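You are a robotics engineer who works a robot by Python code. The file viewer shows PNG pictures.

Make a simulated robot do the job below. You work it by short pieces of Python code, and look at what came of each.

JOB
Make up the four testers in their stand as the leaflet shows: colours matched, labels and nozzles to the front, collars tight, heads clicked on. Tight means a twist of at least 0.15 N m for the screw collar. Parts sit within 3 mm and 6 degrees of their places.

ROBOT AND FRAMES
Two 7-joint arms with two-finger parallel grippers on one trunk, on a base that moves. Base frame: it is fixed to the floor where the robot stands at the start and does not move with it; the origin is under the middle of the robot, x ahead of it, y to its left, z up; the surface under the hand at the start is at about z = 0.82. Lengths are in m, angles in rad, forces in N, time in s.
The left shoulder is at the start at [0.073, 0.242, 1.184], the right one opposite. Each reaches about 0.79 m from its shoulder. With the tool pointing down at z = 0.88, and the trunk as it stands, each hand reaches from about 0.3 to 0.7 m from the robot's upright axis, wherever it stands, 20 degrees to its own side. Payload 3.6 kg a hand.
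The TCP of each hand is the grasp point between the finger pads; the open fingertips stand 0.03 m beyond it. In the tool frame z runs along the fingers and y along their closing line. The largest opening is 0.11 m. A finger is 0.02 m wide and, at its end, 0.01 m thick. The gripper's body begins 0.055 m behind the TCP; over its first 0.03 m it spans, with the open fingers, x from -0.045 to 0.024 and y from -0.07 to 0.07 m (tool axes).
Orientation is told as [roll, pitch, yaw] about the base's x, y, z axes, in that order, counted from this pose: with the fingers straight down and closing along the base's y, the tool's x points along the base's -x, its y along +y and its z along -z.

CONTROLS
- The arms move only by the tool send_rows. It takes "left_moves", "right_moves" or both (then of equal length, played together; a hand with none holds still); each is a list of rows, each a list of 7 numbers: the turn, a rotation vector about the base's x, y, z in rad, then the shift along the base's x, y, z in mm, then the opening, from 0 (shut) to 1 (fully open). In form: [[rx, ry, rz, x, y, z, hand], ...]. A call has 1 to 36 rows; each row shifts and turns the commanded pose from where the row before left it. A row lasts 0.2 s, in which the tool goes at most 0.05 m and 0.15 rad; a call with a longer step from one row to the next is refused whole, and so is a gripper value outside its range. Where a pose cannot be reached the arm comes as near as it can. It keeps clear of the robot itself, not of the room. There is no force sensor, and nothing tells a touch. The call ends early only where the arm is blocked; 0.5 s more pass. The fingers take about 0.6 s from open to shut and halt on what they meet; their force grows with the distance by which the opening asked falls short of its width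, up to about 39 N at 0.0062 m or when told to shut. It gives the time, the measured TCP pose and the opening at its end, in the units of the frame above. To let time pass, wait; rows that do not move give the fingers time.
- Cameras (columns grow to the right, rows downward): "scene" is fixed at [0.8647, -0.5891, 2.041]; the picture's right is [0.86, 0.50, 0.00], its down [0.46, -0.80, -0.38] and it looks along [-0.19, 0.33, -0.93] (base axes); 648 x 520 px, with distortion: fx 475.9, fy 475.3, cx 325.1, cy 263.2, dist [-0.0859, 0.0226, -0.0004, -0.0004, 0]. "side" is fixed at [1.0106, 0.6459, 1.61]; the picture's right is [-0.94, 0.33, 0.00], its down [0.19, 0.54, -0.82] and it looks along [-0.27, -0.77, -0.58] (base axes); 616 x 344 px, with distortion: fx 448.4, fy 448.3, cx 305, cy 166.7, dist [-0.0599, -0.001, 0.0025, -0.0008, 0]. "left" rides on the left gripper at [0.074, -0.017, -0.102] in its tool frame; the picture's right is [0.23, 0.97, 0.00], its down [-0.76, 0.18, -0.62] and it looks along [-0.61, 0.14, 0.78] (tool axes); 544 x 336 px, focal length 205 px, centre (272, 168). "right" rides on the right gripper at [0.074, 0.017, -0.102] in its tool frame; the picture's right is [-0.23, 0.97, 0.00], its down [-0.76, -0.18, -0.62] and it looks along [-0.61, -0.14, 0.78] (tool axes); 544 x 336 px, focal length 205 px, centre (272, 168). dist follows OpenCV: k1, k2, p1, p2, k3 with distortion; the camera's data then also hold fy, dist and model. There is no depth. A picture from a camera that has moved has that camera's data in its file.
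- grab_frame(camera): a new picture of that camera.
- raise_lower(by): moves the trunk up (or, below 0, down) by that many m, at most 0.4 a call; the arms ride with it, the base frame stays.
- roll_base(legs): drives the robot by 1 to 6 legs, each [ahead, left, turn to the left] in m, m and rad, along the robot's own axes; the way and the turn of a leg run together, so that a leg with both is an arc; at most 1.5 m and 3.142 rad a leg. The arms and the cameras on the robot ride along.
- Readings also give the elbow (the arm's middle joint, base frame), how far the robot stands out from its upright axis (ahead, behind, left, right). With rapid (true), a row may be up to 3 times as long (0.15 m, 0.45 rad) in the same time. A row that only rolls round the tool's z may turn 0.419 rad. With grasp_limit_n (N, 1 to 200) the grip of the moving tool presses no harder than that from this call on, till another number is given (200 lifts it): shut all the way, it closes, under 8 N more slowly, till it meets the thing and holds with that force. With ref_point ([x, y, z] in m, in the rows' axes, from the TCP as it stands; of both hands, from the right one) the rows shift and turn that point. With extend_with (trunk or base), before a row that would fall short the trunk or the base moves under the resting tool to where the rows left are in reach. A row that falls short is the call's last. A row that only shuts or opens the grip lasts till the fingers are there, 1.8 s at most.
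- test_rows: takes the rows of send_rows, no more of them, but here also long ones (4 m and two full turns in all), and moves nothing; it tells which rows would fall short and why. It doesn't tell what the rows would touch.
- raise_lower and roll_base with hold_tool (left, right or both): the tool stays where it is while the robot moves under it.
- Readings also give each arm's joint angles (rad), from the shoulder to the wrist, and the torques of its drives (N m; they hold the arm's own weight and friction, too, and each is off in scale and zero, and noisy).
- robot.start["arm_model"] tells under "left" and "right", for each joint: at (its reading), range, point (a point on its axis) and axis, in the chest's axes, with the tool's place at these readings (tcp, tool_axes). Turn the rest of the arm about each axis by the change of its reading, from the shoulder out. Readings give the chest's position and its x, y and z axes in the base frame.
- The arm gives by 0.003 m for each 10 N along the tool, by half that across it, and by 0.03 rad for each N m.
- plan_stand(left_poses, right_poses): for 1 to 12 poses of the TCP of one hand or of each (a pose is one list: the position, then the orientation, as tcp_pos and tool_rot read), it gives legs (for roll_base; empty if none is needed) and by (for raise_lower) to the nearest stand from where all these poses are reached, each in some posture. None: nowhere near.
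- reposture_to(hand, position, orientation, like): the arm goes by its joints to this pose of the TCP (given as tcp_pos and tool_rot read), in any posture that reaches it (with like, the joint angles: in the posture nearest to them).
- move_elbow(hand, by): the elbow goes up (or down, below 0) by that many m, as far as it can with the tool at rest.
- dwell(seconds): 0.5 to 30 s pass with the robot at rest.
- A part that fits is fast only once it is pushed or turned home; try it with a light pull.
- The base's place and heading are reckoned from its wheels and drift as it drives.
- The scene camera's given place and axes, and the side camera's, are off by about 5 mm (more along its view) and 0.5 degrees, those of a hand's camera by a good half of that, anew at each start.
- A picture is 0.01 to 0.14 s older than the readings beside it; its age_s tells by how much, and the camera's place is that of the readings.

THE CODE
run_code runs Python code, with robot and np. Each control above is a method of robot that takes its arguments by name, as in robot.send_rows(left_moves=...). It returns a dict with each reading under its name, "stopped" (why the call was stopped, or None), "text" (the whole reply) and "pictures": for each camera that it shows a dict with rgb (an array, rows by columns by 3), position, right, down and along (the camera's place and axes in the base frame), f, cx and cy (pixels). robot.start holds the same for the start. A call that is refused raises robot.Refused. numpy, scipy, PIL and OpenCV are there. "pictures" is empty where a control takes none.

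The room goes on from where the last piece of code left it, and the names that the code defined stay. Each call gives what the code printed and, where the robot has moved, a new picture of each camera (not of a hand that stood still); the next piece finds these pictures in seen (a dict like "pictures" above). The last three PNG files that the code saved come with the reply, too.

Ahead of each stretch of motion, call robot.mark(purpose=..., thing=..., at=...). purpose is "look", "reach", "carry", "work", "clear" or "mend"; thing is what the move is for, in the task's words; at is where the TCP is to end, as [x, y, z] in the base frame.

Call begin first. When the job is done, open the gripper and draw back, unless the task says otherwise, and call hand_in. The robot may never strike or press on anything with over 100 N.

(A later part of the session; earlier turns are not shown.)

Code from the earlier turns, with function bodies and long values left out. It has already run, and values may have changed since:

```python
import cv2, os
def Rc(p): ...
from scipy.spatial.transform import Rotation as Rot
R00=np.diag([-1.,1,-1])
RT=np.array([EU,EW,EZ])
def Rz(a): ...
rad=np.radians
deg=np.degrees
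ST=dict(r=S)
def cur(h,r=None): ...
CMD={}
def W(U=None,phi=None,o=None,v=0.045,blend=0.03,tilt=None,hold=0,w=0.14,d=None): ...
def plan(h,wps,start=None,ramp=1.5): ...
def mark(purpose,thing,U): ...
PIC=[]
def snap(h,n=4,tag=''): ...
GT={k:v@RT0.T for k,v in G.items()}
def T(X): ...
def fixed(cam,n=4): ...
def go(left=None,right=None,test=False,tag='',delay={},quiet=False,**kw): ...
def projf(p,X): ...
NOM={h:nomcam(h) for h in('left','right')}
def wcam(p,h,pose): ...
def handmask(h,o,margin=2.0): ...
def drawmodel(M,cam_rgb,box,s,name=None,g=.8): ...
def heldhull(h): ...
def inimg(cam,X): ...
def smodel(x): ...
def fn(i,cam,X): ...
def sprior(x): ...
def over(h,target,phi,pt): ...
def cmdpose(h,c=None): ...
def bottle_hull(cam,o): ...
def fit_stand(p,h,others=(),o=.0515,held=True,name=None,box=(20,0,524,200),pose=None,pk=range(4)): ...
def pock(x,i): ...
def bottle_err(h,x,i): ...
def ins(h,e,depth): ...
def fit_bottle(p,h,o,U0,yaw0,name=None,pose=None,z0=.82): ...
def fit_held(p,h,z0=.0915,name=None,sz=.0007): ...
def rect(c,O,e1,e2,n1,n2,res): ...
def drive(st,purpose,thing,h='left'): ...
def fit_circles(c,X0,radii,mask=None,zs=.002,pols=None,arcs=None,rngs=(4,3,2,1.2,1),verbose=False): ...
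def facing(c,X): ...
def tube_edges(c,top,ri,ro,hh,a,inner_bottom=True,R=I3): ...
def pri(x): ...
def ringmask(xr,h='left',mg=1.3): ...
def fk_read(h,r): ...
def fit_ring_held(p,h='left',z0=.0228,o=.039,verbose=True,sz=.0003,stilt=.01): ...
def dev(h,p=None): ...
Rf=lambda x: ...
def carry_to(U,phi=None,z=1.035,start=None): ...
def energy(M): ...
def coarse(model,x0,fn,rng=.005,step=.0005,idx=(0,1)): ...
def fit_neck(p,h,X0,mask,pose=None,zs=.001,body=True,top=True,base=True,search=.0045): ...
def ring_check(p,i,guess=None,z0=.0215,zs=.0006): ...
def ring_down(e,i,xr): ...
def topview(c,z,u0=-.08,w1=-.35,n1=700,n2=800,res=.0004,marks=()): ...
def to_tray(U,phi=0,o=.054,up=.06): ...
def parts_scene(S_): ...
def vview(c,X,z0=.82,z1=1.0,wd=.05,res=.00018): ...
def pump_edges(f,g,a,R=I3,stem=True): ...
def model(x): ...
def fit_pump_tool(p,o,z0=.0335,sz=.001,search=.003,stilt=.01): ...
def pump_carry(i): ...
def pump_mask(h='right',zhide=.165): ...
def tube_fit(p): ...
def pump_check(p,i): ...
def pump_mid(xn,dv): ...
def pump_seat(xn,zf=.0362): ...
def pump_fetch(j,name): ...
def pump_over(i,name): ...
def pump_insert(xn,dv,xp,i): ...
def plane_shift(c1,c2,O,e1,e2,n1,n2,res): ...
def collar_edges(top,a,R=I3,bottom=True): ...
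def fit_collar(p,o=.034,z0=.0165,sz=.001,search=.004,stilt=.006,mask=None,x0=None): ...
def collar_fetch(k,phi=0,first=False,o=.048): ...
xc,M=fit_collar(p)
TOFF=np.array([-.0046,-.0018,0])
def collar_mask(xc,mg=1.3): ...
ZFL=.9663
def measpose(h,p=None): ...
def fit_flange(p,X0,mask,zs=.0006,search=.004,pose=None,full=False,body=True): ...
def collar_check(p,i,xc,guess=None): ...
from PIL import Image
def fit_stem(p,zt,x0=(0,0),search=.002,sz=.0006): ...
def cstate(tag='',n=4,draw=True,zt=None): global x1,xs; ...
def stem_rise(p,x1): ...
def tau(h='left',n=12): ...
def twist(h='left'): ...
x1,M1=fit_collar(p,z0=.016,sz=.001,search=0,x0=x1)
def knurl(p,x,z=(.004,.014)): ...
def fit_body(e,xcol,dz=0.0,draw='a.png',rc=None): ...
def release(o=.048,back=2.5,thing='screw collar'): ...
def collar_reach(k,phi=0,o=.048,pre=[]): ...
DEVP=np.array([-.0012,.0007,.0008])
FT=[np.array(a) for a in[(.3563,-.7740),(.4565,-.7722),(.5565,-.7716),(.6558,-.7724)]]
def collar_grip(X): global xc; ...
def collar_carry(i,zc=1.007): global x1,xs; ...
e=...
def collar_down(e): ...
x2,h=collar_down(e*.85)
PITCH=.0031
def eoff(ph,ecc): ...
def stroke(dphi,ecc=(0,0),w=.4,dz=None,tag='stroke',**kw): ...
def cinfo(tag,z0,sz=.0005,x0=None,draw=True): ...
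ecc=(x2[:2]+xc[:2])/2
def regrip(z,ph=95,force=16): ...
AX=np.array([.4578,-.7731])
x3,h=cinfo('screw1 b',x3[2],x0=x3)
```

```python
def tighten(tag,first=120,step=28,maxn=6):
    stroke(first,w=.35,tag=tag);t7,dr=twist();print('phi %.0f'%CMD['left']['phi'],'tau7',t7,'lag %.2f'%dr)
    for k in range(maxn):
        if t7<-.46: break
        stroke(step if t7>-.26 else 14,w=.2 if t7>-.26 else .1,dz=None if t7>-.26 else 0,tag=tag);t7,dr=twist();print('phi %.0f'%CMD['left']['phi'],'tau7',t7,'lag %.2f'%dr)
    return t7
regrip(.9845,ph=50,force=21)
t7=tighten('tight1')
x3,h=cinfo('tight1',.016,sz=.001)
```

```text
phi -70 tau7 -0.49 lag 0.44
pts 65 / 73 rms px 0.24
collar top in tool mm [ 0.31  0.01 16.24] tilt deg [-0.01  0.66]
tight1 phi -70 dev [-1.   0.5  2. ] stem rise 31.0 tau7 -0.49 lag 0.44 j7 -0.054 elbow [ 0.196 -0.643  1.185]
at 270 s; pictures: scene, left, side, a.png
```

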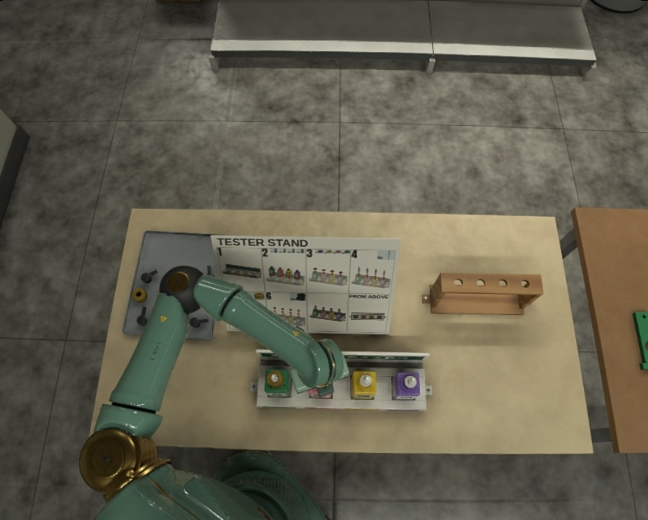

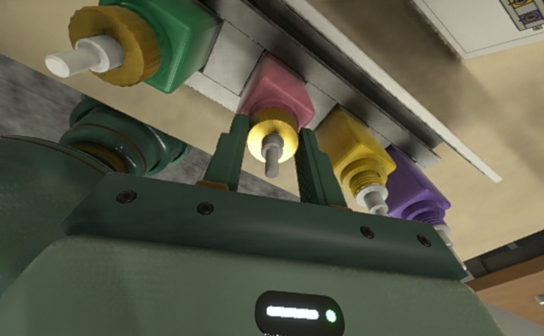

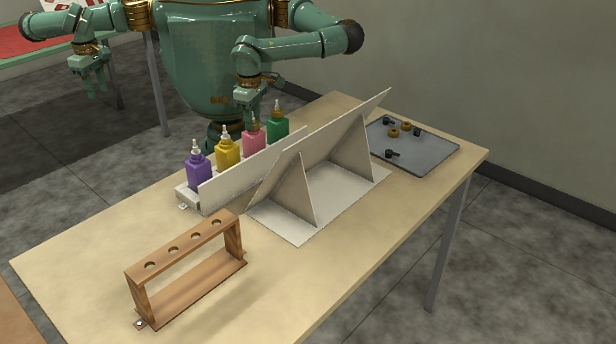

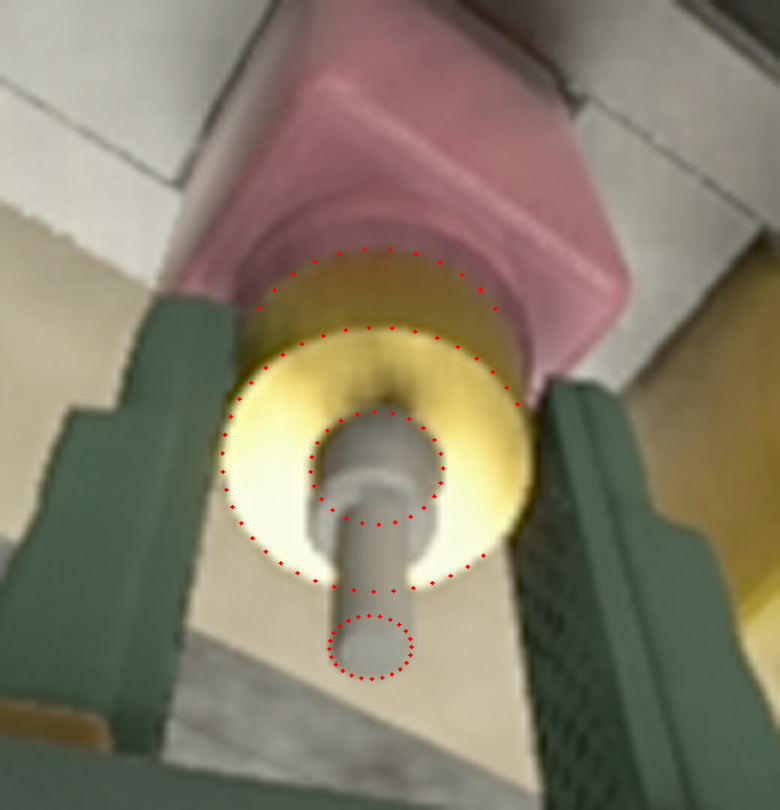

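```python
def epose(e):
    p=e['p'];t,R=cur('left',e['r']);R2=Rc(p).T@NOM['left'][1]
    ts=[t,fk_read('left',e['r'])[0]-[0,0,.0005],p['position']-R2@NOM['left'][0]]
    return T(np.mean(ts,0)),RT@Rot.from_matrix([R,R2]).mean().as_matrix()
def flange_from(e,i,draw=True):
    hm_=handmask('left',.037);x,M=fit_flange(e['p'],np.r_[FT[i],ZFL],hm_,pose=epose(e),full=True,zs=.0005)
    if draw:
        uv=projf(M[0][0],x[None,:3])[0].astype(int);x0=int(np.clip(uv[0]-60,0,424));y0=int(np.clip(uv[1]-65,0,216));return x,drawmodel(M,e['p']['rgb'],(x0,y0,x0+120,y0+120),4,None,g=.7)
ims=[]
for e in PIC[-8:]:
    print(e['tag'],e['cmd']['phi'])
    if e['tag'] in('collar over 1','collar down','screw1 regrip'):
        x,im=flange_from(e,2);ims.append(im)
Image.fromarray(np.hstack(ims)).save('a.png')
```

```text
over collar_b 0.0
grip collar 0.0
collar over 1 95.0
pts 79 / 84 rms px 0.22
flange [ 0.5572 -0.7709  0.9654] prior z 0.9663 yaw 0.2 body off [0.2 0.3] sd [0.14 0.13 0.23]
collar down 95.0
pts 74 / 84 rms px 0.22
flange [ 0.558  -0.7709  0.9644] prior z 0.9663 yaw -2.4 body off [0.9 0.7] sd [0.13 0.12 0.2 ]
screw1 a -245.00000000000003
screw1 regrip 95.0
pts 71 / 84 rms px 0.21
flange [ 0.5574 -0.7713  0.9651] prior z 0.9663 yaw -2.1 body off [0.8 0.5] sd [0.13 0.12 0.2 ]
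screw1 b -239.99999999999997
tight1 -70.0
at 270 s; pictures: a.png
```

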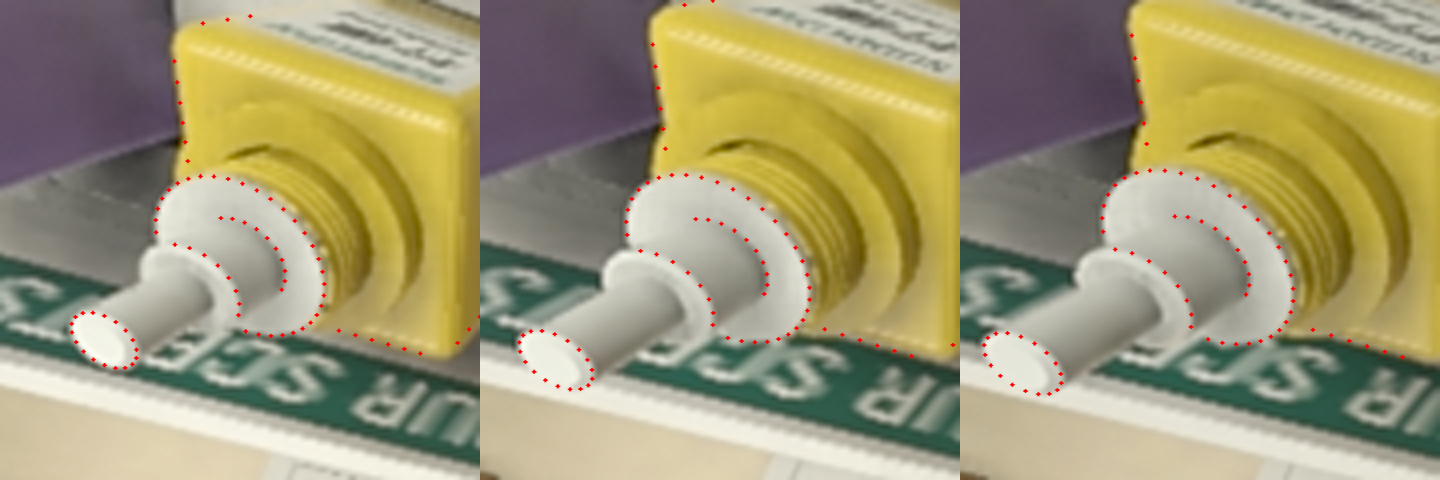

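```python
FT[2]=np.array([.5570,-.7713]);DEVT=np.array([-.0025,.0002,.002])
def collar_reach(k,phi=0,o=.048,pre=[]):
    s=CMD['left']['U'];f0=CMD['left']['phi'];Ug=np.r_[GT[k][:2]+TOFF[:2]-DEVT[:2],.8585]
    wp=[W([s[0],s[1],1.062],blend=.015),W([.28,-.69,1.058],(f0+2*phi)/3,o,blend=.05),W([min(Ug[0]+.03,.11),min(-.64,Ug[1]-.02),.99],phi,o,blend=.06),W([Ug[0],Ug[1],.92],blend=.02),W([Ug[0],Ug[1],.886],v=.014,blend=-1)]
    if not go(left=pre+wp,test=True): return None
    if pre: go(left=pre,tag='release',quiet=True)
    mark('reach','screw collar',Ug);go(left=wp,tag='over '+k)
    p=snap('left',tag='over '+k);dv=dev('left',p)
    x,M=fit_collar(p,o=o,z0=.886+dv[2]-.8434,sz=.001,search=.006);drawmodel(M,p['rgb'],(200,50,345,175),6,'a.png')
    t,R=measpose('left',p);X=t+dv+R@x[:3];print('dev',np.round(dv*1000,1),'collar at',X,'vs GT',np.round((X[:2]-GT[k][:2])*1000,1));return X
def collar_grip(X,z=.8585):
    global xc
    Ug=np.r_[X[:2]-DEVT[:2],z];mark('reach','screw collar',Ug)
    go(left=[W(Ug,v=.012,blend=-1),W(o=0)],tag='grip collar',grasp_limit_n=18)
    p=snap('left',tag='grip collar');dv=dev('left',p);print(dv*1000);xc,M=fit_collar(p,z0=z+dv[2]-.8434,sz=.0006);drawmodel(M,p['rgb'],(220,90,325,185),5,'b.png')
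    return .031<ST['r']['left_opening']<.037 and np.hypot(*xc[:2])<.0025
X=collar_reach('collar_a',0,pre=release(back=2))
```

```text
22 rows; every row is in reach
left t=276.2 T [ 0.0321 -0.5544  0.888 ] phi -0.12 tilt [-0.06 -0.11] open 0.0479 q [2.26, 1.944, -2.25, 1.799, 1.887, -1.749, -0.309] tau [-0.15, -10.04, 7.9, 1.54, -0.11, 0.21, -0.06] elbowT [-0.134 -0.787  1.122]
   meas-cmd mm [-2.1  1.5  2. ] rot deg [-0.11  0.06 -0.12]
pts 76 / 81 rms px 0.23
collar top in tool mm [ 2.61 -1.7  43.83] tilt deg [0.1  0.93]
dev [-1.2  1.1  1.3] collar at [ 0.0303 -0.5566  0.8434] vs GT [-5.9 -2.7]
at 276 s; pictures: scene, left, side, a.png
```

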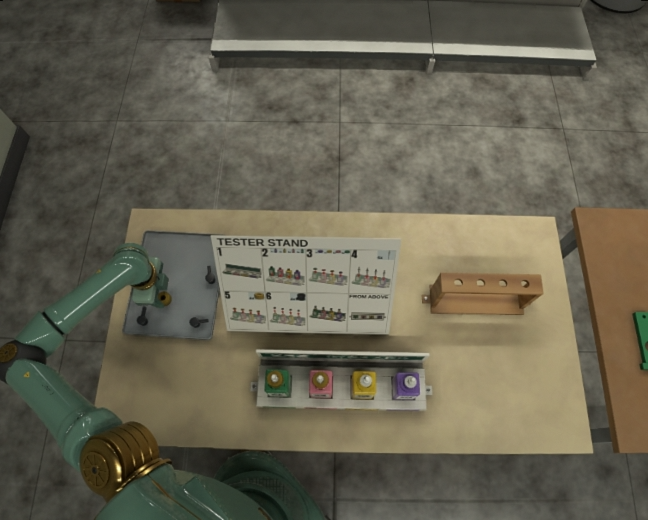

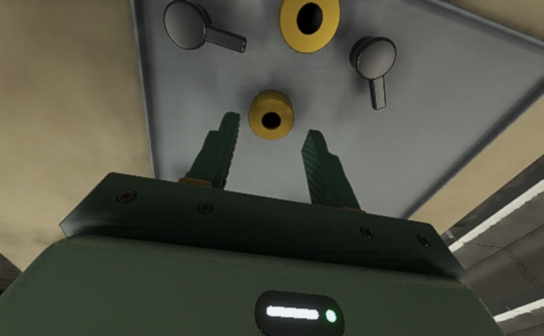

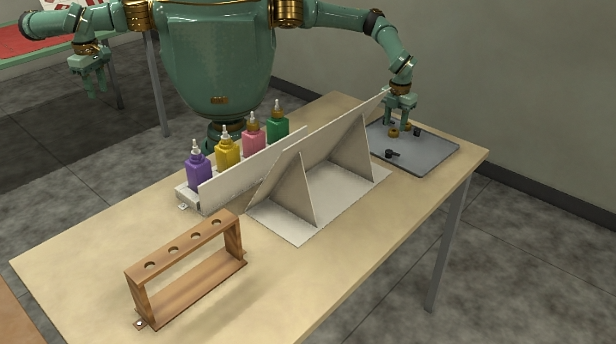

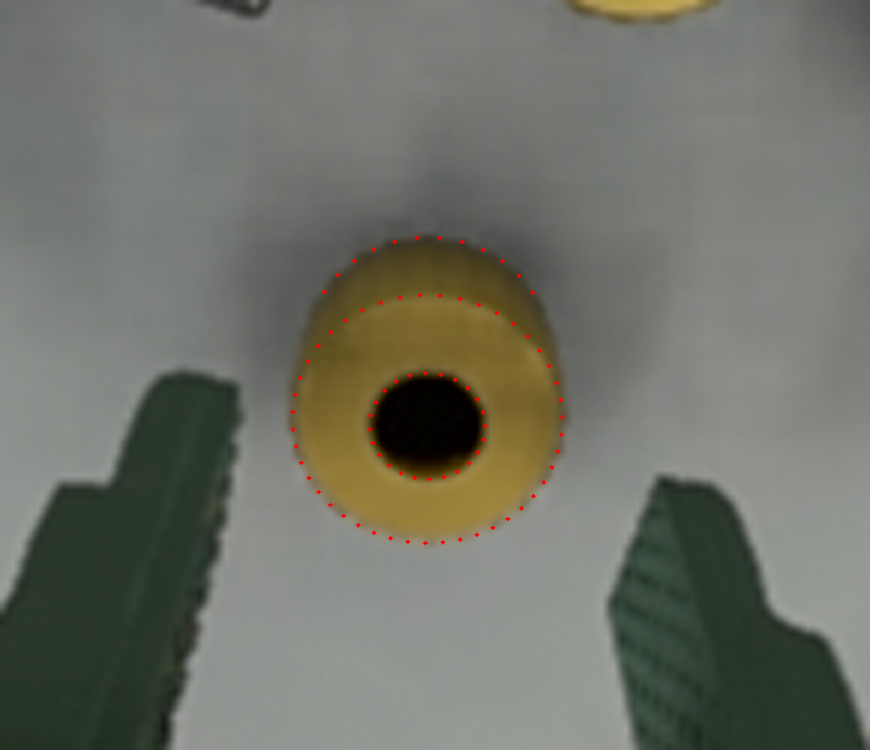

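```python
DEVT=np.array([-.0019,.0006,.0016]);DEVP=np.array([-.0012,.0009,.0019])
if collar_grip(X): e=collar_carry(2)
```

```text
left t=278.5 T [ 0.0331 -0.5576  0.8605] phi -0.12 tilt [-0.06 -0.11] open 0.0352 q [2.145, 1.899, -2.274, 1.778, 1.833, -1.559, -0.368] tau [0.01, -7.67, 7.99, 0.84, -0.15, 0.15, -0.09] elbowT [-0.133 -0.781  1.132]
   meas-cmd mm [ 0.9 -0.4  2. ] rot deg [-0.11  0.06 -0.12]
[ 1.103  -0.1404  0.9521]
pts 63 / 73 rms px 0.25
collar top in tool mm [ 1.73  0.04 16.32] tilt deg [0.06 0.9 ]
24 rows; every row is in reach
left t=283.7 T [ 0.5565 -0.7701  1.0092] phi 94.77 tilt [-0.06  0.05] open 0.0351 q [1.801, 0.36, -1.625, 1.566, 2.244, -1.876, 2.674] tau [10.19, -0.78, 8.33, -0.53, -0.18, 0.25, -0.05] elbowT [ 0.284 -0.678  1.207]
   meas-cmd mm [-1.6  0.4  2.2] rot deg [ 0.05  0.06 -0.23]
pts 69 / 73 rms px 0.27
collar top in tool mm [ 1.47  0.06 16.6 ] tilt deg [0.03 0.8 ]
pts 33 / 34 rms px 0.27
stem top in tool mm [ 1.5  -0.83  7.84] prior z 7.8 sd [0.25 0.08 0.38]
dev [-1.2 -0.2  2. ] stem - collar (u,w) mm [0.89 0.05]
at 284 s; pictures: scene, left, side, b.png, a.png
```

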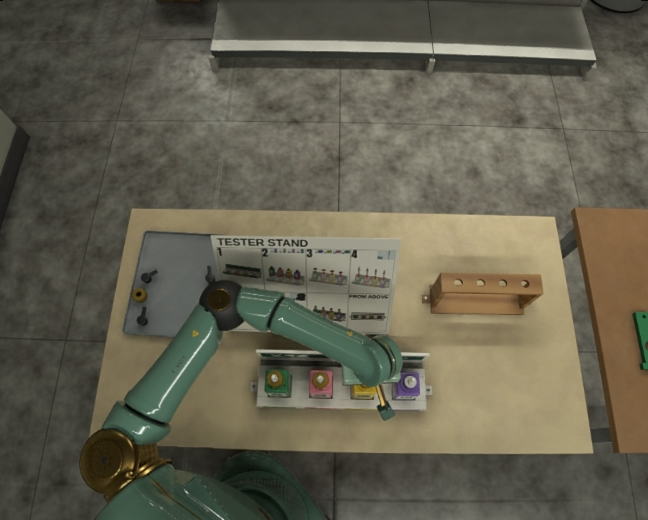

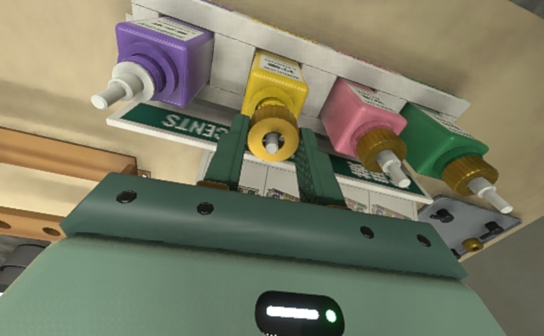

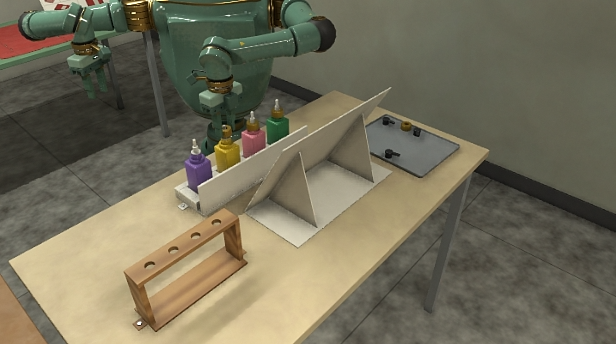

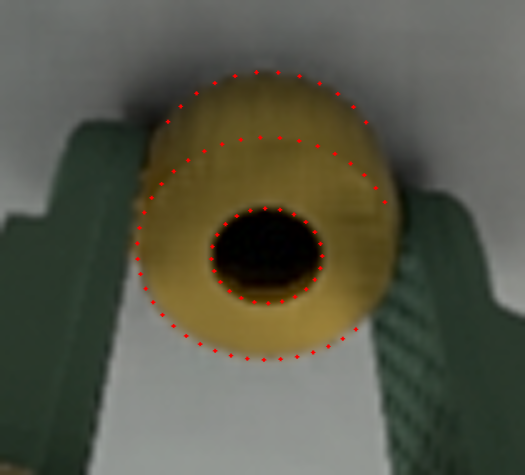

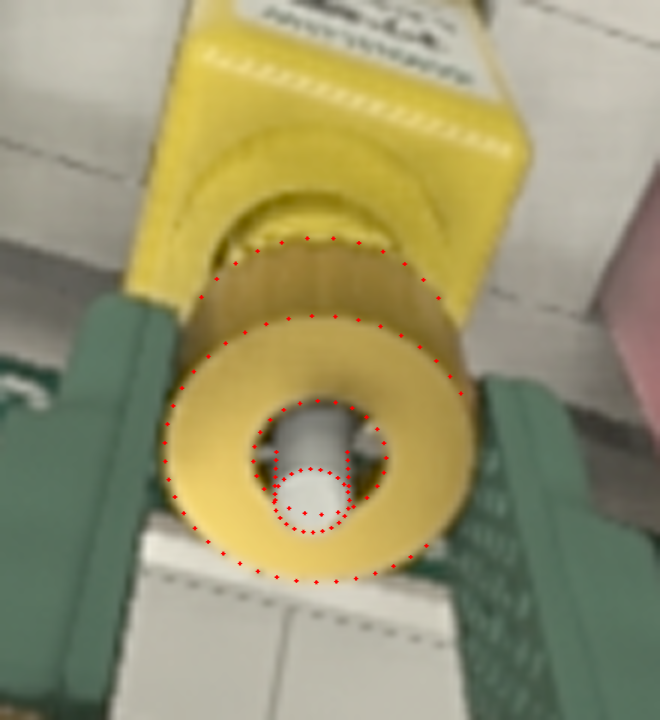

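```python
x2,h=collar_down(e*.9)
if .0235<h<.027:
    ecc=(x2[:2]+xc[:2])/2;AX=CMD['left']['U'][:2]+eoff(CMD['left']['phi'],ecc);print(AX,FT[2]-DEVP[:2])
    mark('work','screw collar',np.r_[AX,.984])
    stroke(300,ecc,dz=-.0031,tag='screw2 a',grasp_limit_n=16)
    x3,h=cinfo('screw2 a',x2[2],x0=x2)
```

```text
left t=285.3 T [ 0.5584 -0.7689  0.9922] phi 94.77 tilt [ 0.06 -0.05] open 0.0351 q [1.754, 0.36, -1.609, 1.562, 2.197, -1.873, 2.672] tau [9.86, -0.98, 7.14, -0.72, -0.23, 0.11, -0.05] elbowT [ 0.285 -0.678  1.189]
   meas-cmd mm [-0.5  1.5  2.2] rot deg [-0.05 -0.06 -0.23]
pts 65 / 73 rms px 0.32
collar top in tool mm [ 1.32  0.06 15.83] tilt deg [0.01 0.65]
dev [-0.9  1.5  1.5] stem rise 25.6
[ 0.559 -0.772] [ 0.5582 -0.7722]
pts 52 / 73 rms px 0.28
collar top in tool mm [ 1.67  0.04 15.91] tilt deg [ 0.04 -0.01]
screw2 a phi -205 dev [-0.8  0.4  1.7] stem rise 27.2 tau7 -0.05 lag 0.22 j7 -2.262 elbow [ 0.29  -0.698  1.093]
at 289 s; pictures: scene, left, side, a.png
```

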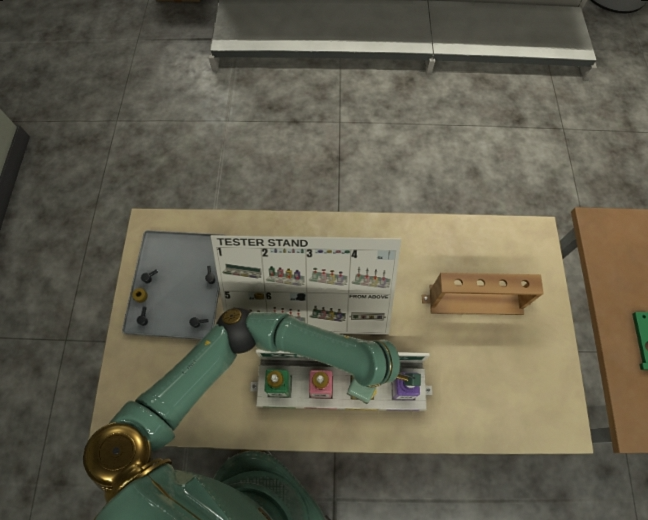

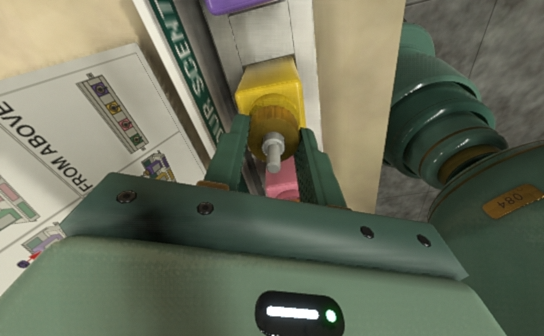

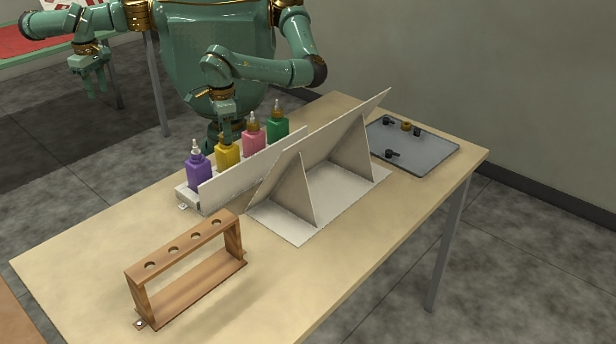

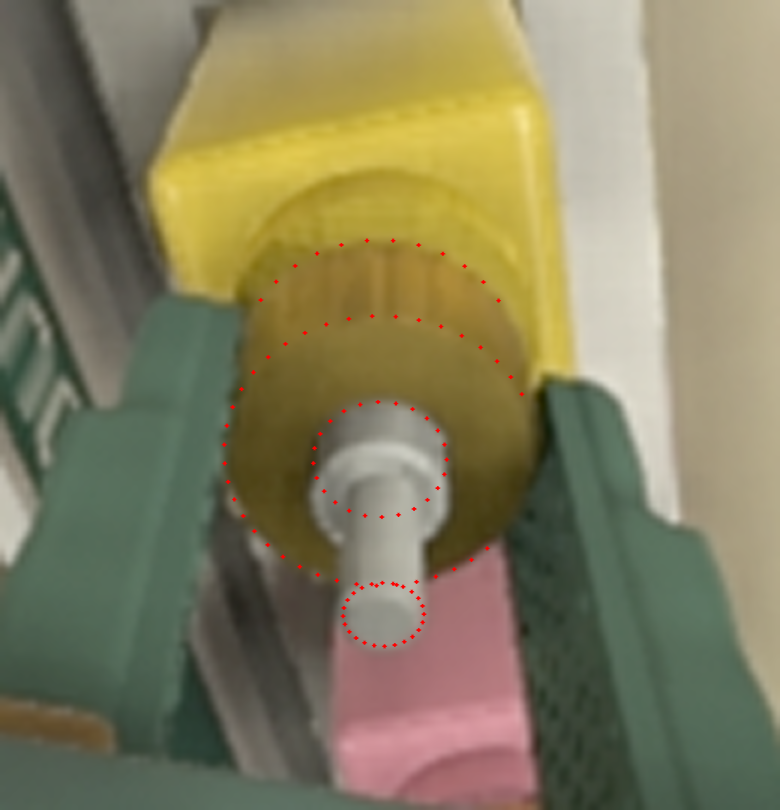

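```python
AX=np.array([.5588,-.7721])
regrip(.9875)
x3,h=cinfo('screw2 regrip',.0165,sz=.001)
stroke(300,tag='screw2 b')
x3,h=cinfo('screw2 b',x3[2],x0=x3)
```

```text
pts 68 / 74 rms px 0.28
collar top in tool mm [ 0.52 -0.06 15.28] tilt deg [-0.04  0.64]
screw2 regrip phi 95 dev [-0.8  0.5  0.8] stem rise 27.5 tau7 -0.11 lag 0.05 j7 2.41 elbow [ 0.291 -0.702  1.274]
pts 52 / 73 rms px 0.31
collar top in tool mm [ 0.93  0.15 15.54] tilt deg [ 0.05 -0.21]
screw2 b phi -205 dev [0.3 0.4 1.2] stem rise 30.3 tau7 -0.15 lag 0.05 j7 -2.29 elbow [ 0.289 -0.699  1.095]
at 297 s; pictures: scene, side, a.png
```

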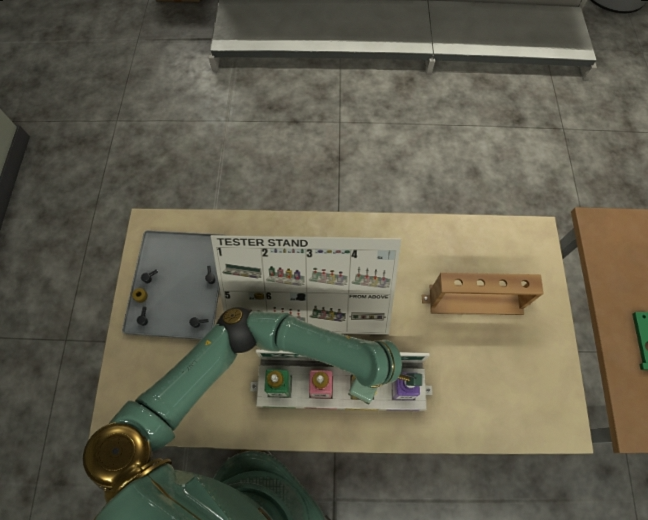

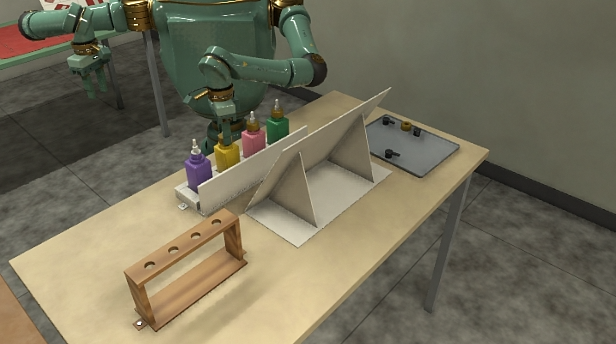

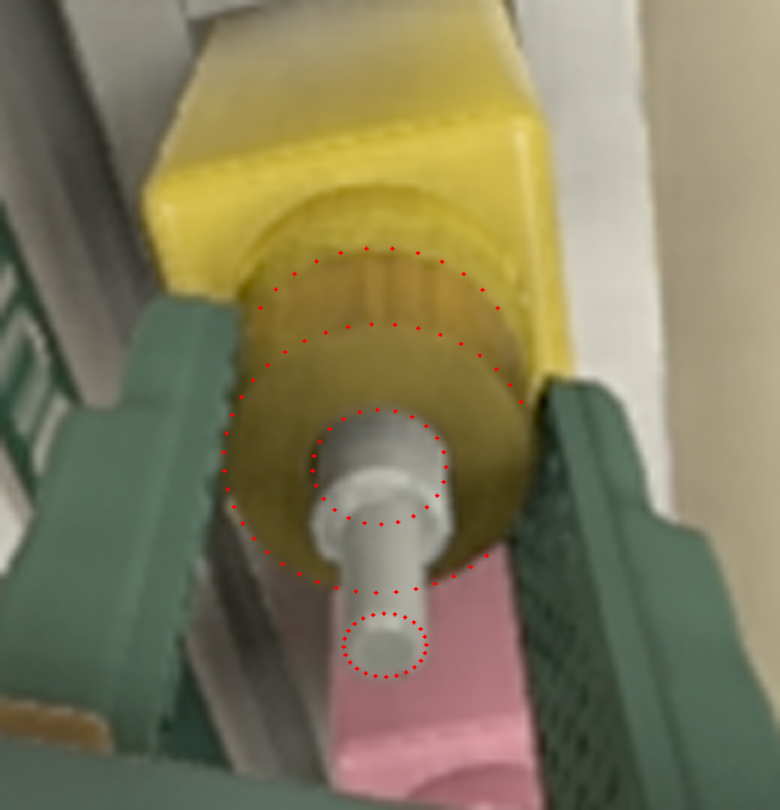

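```python
AX=np.array([.5584,-.7721])
regrip(.9852,ph=95,force=21)
t7=tighten('tight2',first=175,step=25,maxn=6)
x3,h=cinfo('tight2',.016,sz=.001)
```

```text
phi -80 tau7 -0.5 lag 0.53
pts 61 / 73 rms px 0.24
collar top in tool mm [ 1.59  0.06 15.5 ] tilt deg [0.08 0.56]
tight2 phi -80 dev [-0.  -0.1  1.4] stem rise 31.2 tau7 -0.5 lag 0.53 j7 -0.323 elbow [ 0.281 -0.679  1.163]
at 305 s; pictures: scene, left, side, a.png
```

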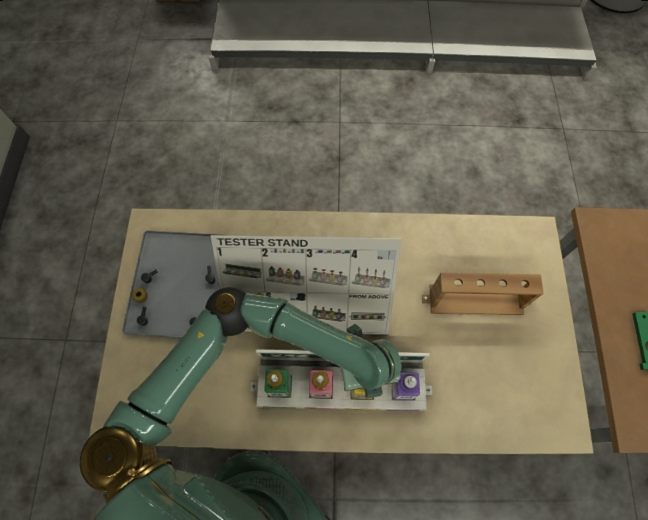

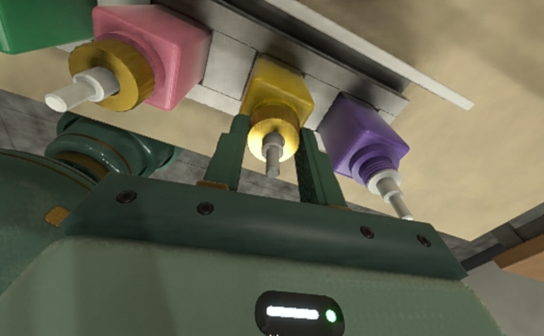

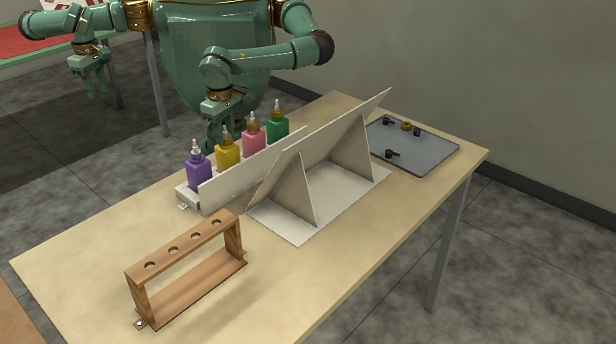

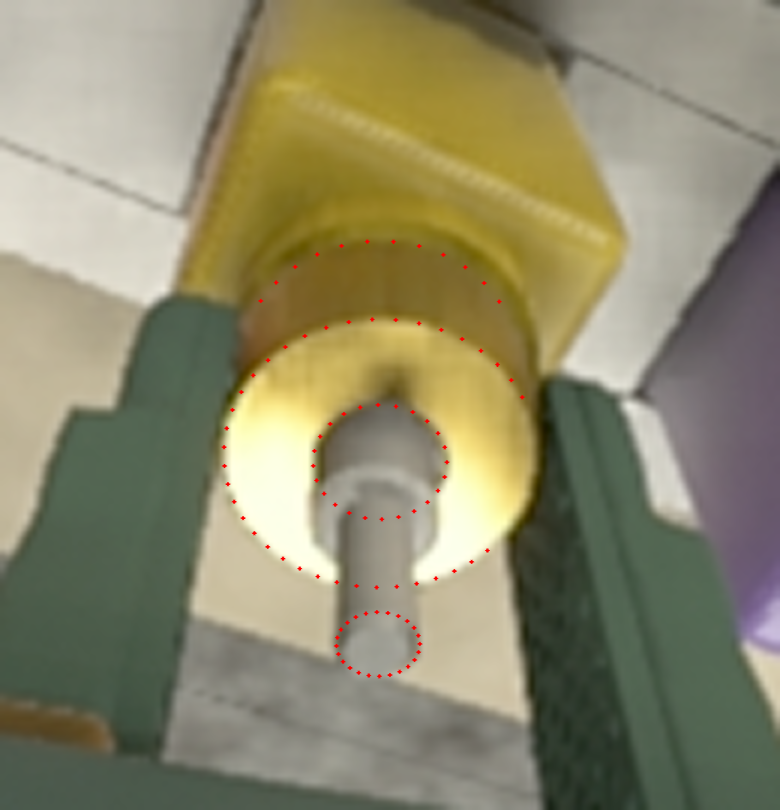

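```python
ims=[]
for e in PIC[-9:]:
    if e['tag'] in('collar over 2','collar down','screw2 regrip'):
        print(e['tag']);x,im=flange_from(e,3);ims.append(im)
Image.fromarray(np.hstack(ims)).save('a.png')
ea=[e for e in PIC if e['tag']=='over collar_a'][-1];eb=[e for e in PIC if e['tag']=='over collar_b'][-1]
def big(p,box,s,g=.6):
    x0,y0,x1,y1=box;return cv2.resize((255*(p['rgb'][y0:y1,x0:x1]/255.)**g).astype(np.uint8),None,fx=s,fy=s,interpolation=cv2.INTER_CUBIC)
Image.fromarray(big(ea['p'],(150,0,410,120),5)).save('b.png')
Image.fromarray(np.hstack([big(eb['p'],(165,70,235,160),8),big(eb['p'],(315,110,385,200),8)])).save('c.png')
```

```text
collar over 2
pts 71 / 84 rms px 0.23
flange [ 0.6564 -0.7709  0.965 ] prior z 0.9663 yaw 1.2 body off [ 0.4 -0.2] sd [0.14 0.13 0.24]
collar down
pts 73 / 84 rms px 0.21
flange [ 0.6562 -0.7701  0.9649] prior z 0.9663 yaw 0.9 body off [ 0.6 -0. ] sd [0.13 0.11 0.19]
screw2 regrip
pts 76 / 85 rms px 0.21
flange [ 0.6556 -0.7712  0.9644] prior z 0.9663 yaw 0.6 body off [ 0.5 -0.3] sd [0.11 0.11 0.17]
at 305 s; pictures: a.png, b.png, c.png
```

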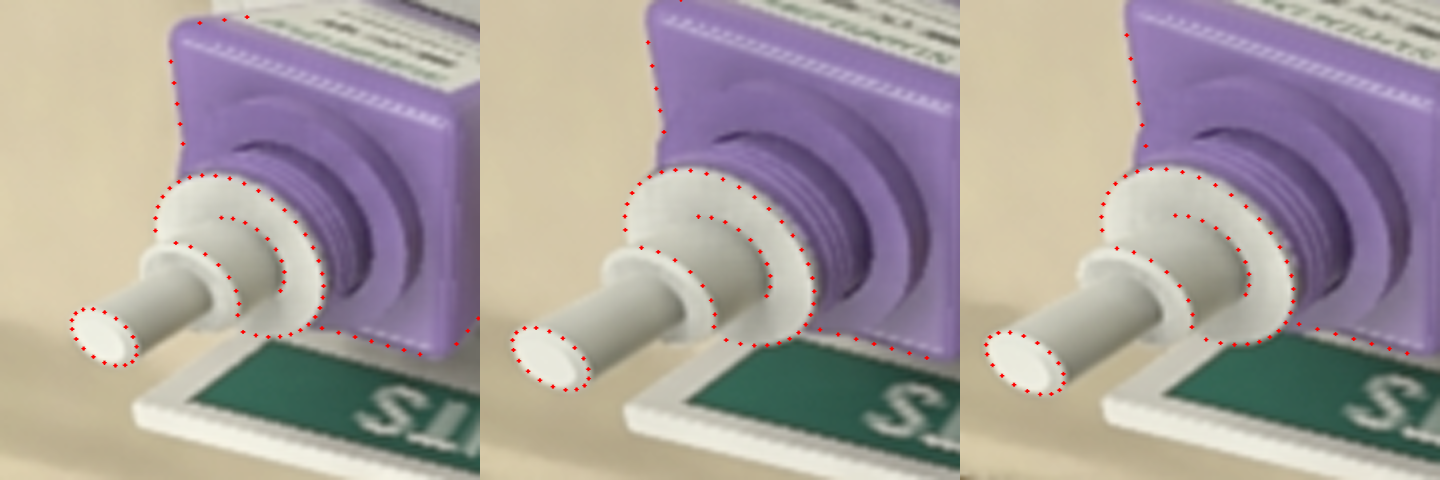

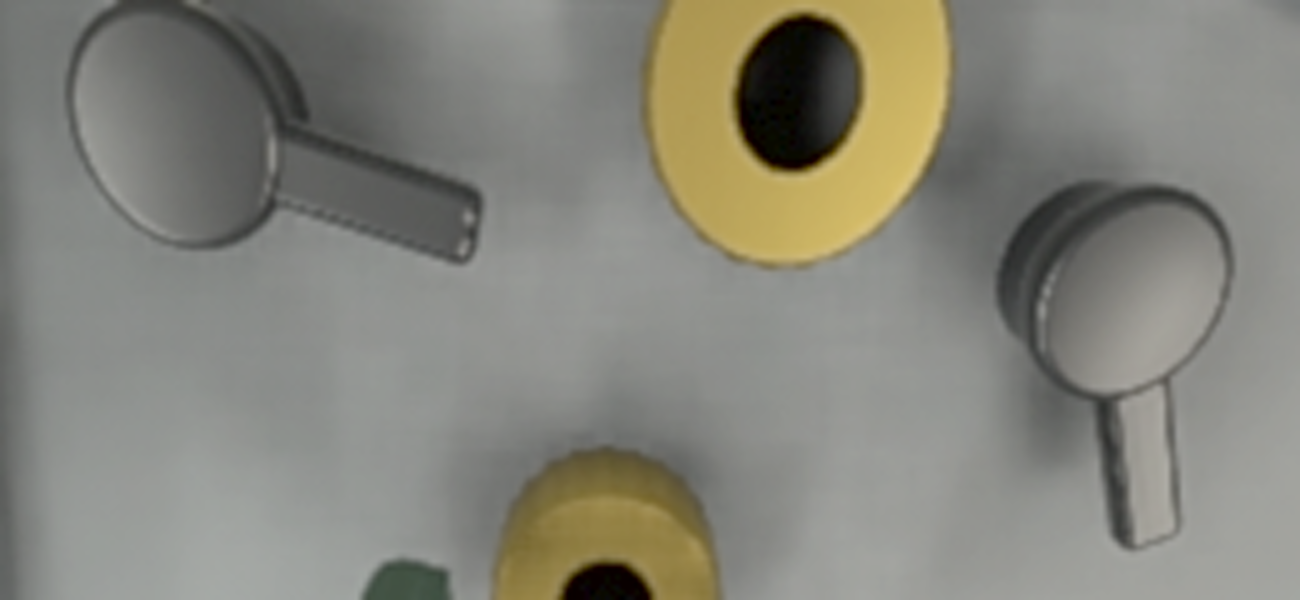

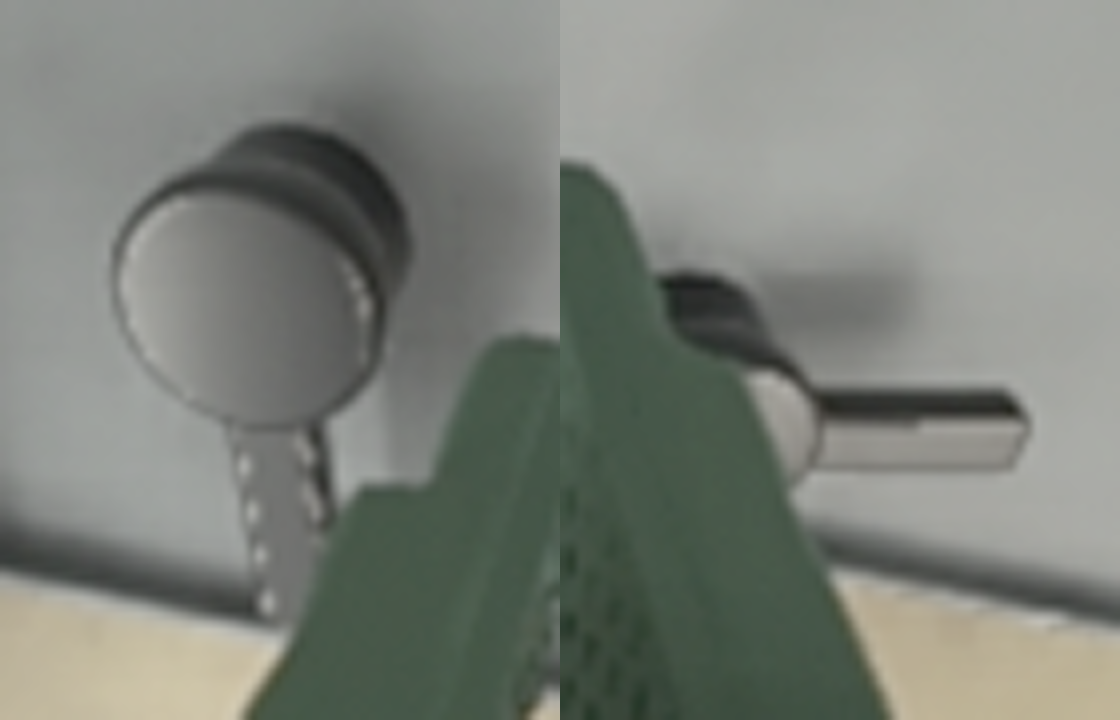

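```python
FT[3]=np.array([.6558,-.7710])
def topv(c,z,u0=-.085,u1=.125,w0=-.67,w1=-.43,res=.0004,g=.7):
    im=rect(c,np.array([u0,w1,z]),np.array([1,0,0.]),np.array([0,-1,0.]),int((u1-u0)/res),int((w1-w0)/res),res);im=(255*(im/255.)**g).astype(np.uint8).copy()
    for u in np.arange(np.ceil(u0/.02)*.02,u1,.02):
        x=int((u-u0)/res);cv2.line(im,(x,0),(x,8),(255,0,0),1);cv2.putText(im,'%d'%round(u*1000),(x-12,20),0,.35,(255,0,0))
    for w in np.arange(np.ceil(w0/.02)*.02,w1,.02):
        y=int((w1-w)/res);cv2.line(im,(0,y),(8,y),(255,0,0),1);cv2.putText(im,'%d'%round(w*1000),(10,y+4),0,.35,(255,0,0))
    return im
sc=fixed('scene',8);ca=wcam(ea['p'],'left',epose(ea))
Image.fromarray(np.hstack([topv(sc,.828),topv(ca,.8434)])).save('a.png')
```

```text
at 305 s; pictures: a.png
```

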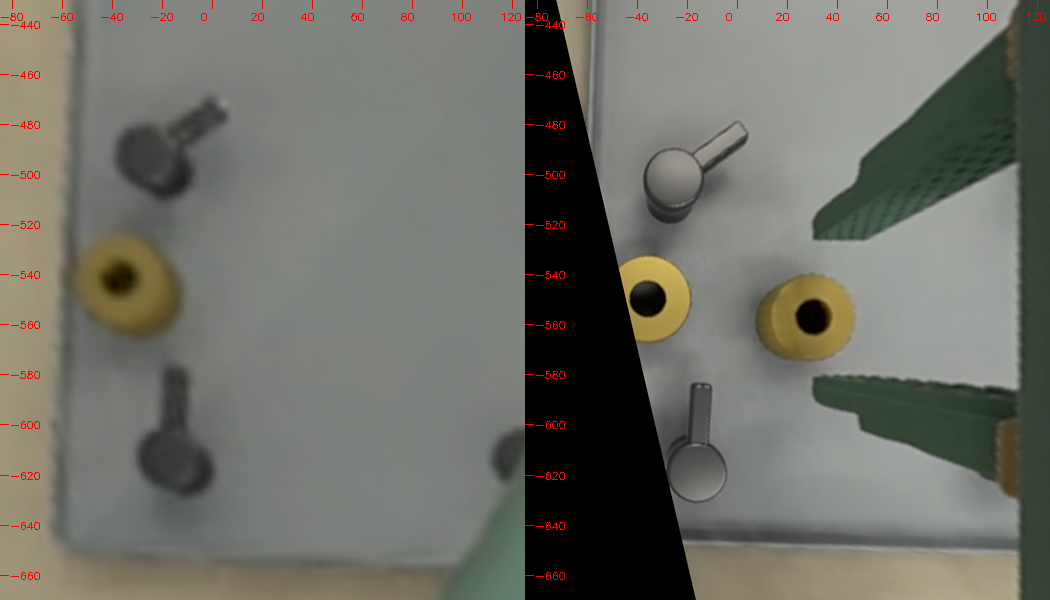

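```python
GT['collar_d']=np.array([-.036,-.5495,.8434])-TOFF;DEVT=np.array([-.001,.0004,.0015])
X=collar_reach('collar_d',85,pre=release(back=2))
```

```text
32 rows; every row is in reach
left t=311.6 T [-0.0341 -0.5505  0.8858] phi 84.80 tilt [-0.11  0.01] open 0.0477 q [2.59, 2.189, -2.232, 1.688, 1.854, -2.128, 1.063] tau [-0.59, -13.5, 7.15, 3.59, -0.2, 0.25, -0.12] elbowT [-0.126 -0.825  1.046]
   meas-cmd mm [ 0.9 -0.6 -0.2] rot deg [ 0.01  0.11 -0.2 ]
pts 81 / 81 rms px 0.16
collar top in tool mm [-2.14  1.72 43.13] tilt deg [0.12 0.69]
dev [ 0.2 -1.1 -0. ] collar at [-0.0364 -0.5487  0.8428] vs GT [-5. -1.]
at 312 s; pictures: scene, left, side, a.png
```

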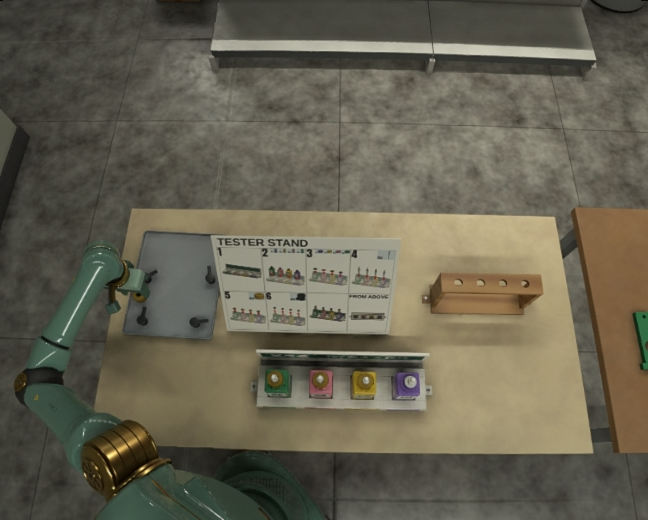

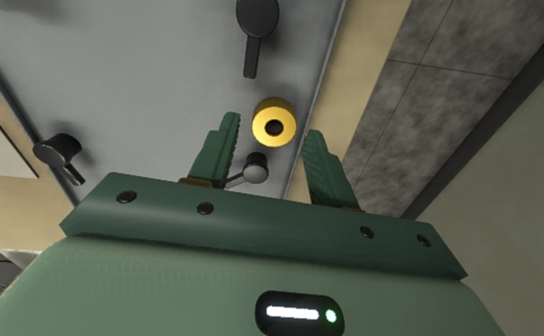

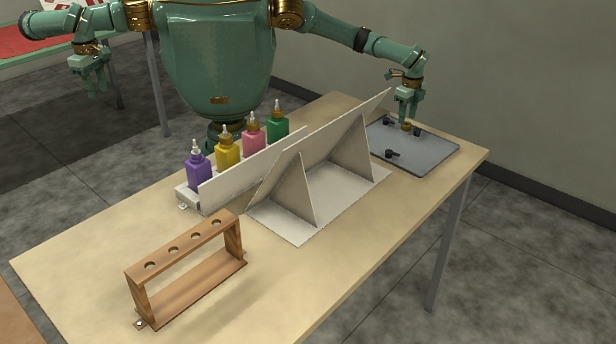

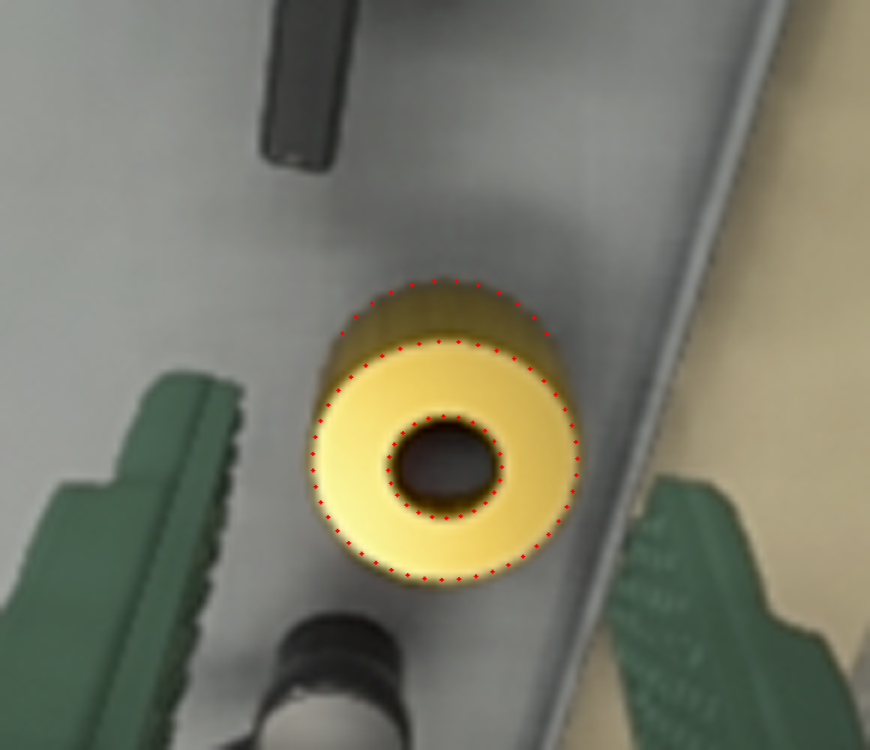

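```python
DEVT=np.array([.0002,-.0006,.0]);DEVP=np.array([-.0008,.0005,.0016])
if collar_grip(X,z=.862): e=collar_carry(3,zc=1.009)
```

```text
left t=314.0 T [-0.0365 -0.5482  0.8636] phi 84.80 tilt [-0.23  0.02] open 0.0351 q [2.569, 2.175, -2.299, 1.644, 1.785, -1.99, 0.984] tau [-0.69, -13.29, 7.43, 2.89, -0.15, 0.23, -0.15] elbowT [-0.127 -0.823  1.052]
   meas-cmd mm [ 0.  -0.1  1.6] rot deg [ 0.02  0.23 -0.2 ]
[-0.0235 -0.1727  1.0012]
pts 74 / 74 rms px 0.16
collar top in tool mm [ 0.64  0.   19.58] tilt deg [0.13 0.86]
26 rows; every row is in reach
left t=320.3 T [ 0.6566 -0.7712  1.0082] phi 94.77 tilt [-0.1  -0.24] open 0.0351 q [1.775, 0.0, -1.628, 0.946, 2.26, -1.894, 2.426] tau [12.12, -0.35, 6.09, -0.67, -0.16, 0.25, -0.06] elbowT [ 0.367 -0.752  1.2  ]
   meas-cmd mm [ 0.  -0.4 -0.8] rot deg [-0.24  0.09 -0.23]
pts 70 / 74 rms px 0.27
collar top in tool mm [ 0.32  0.08 19.97] tilt deg [0.15 0.72]
pts 28 / 34 rms px 0.26
stem top in tool mm [0.86 0.   7.52] prior z 7.3 sd [0.26 0.08 0.38]
dev [-0.3 -0.  -0.5] stem - collar (u,w) mm [ 0.12 -0.53]
at 320 s; pictures: scene, left, side, b.png, a.png
```

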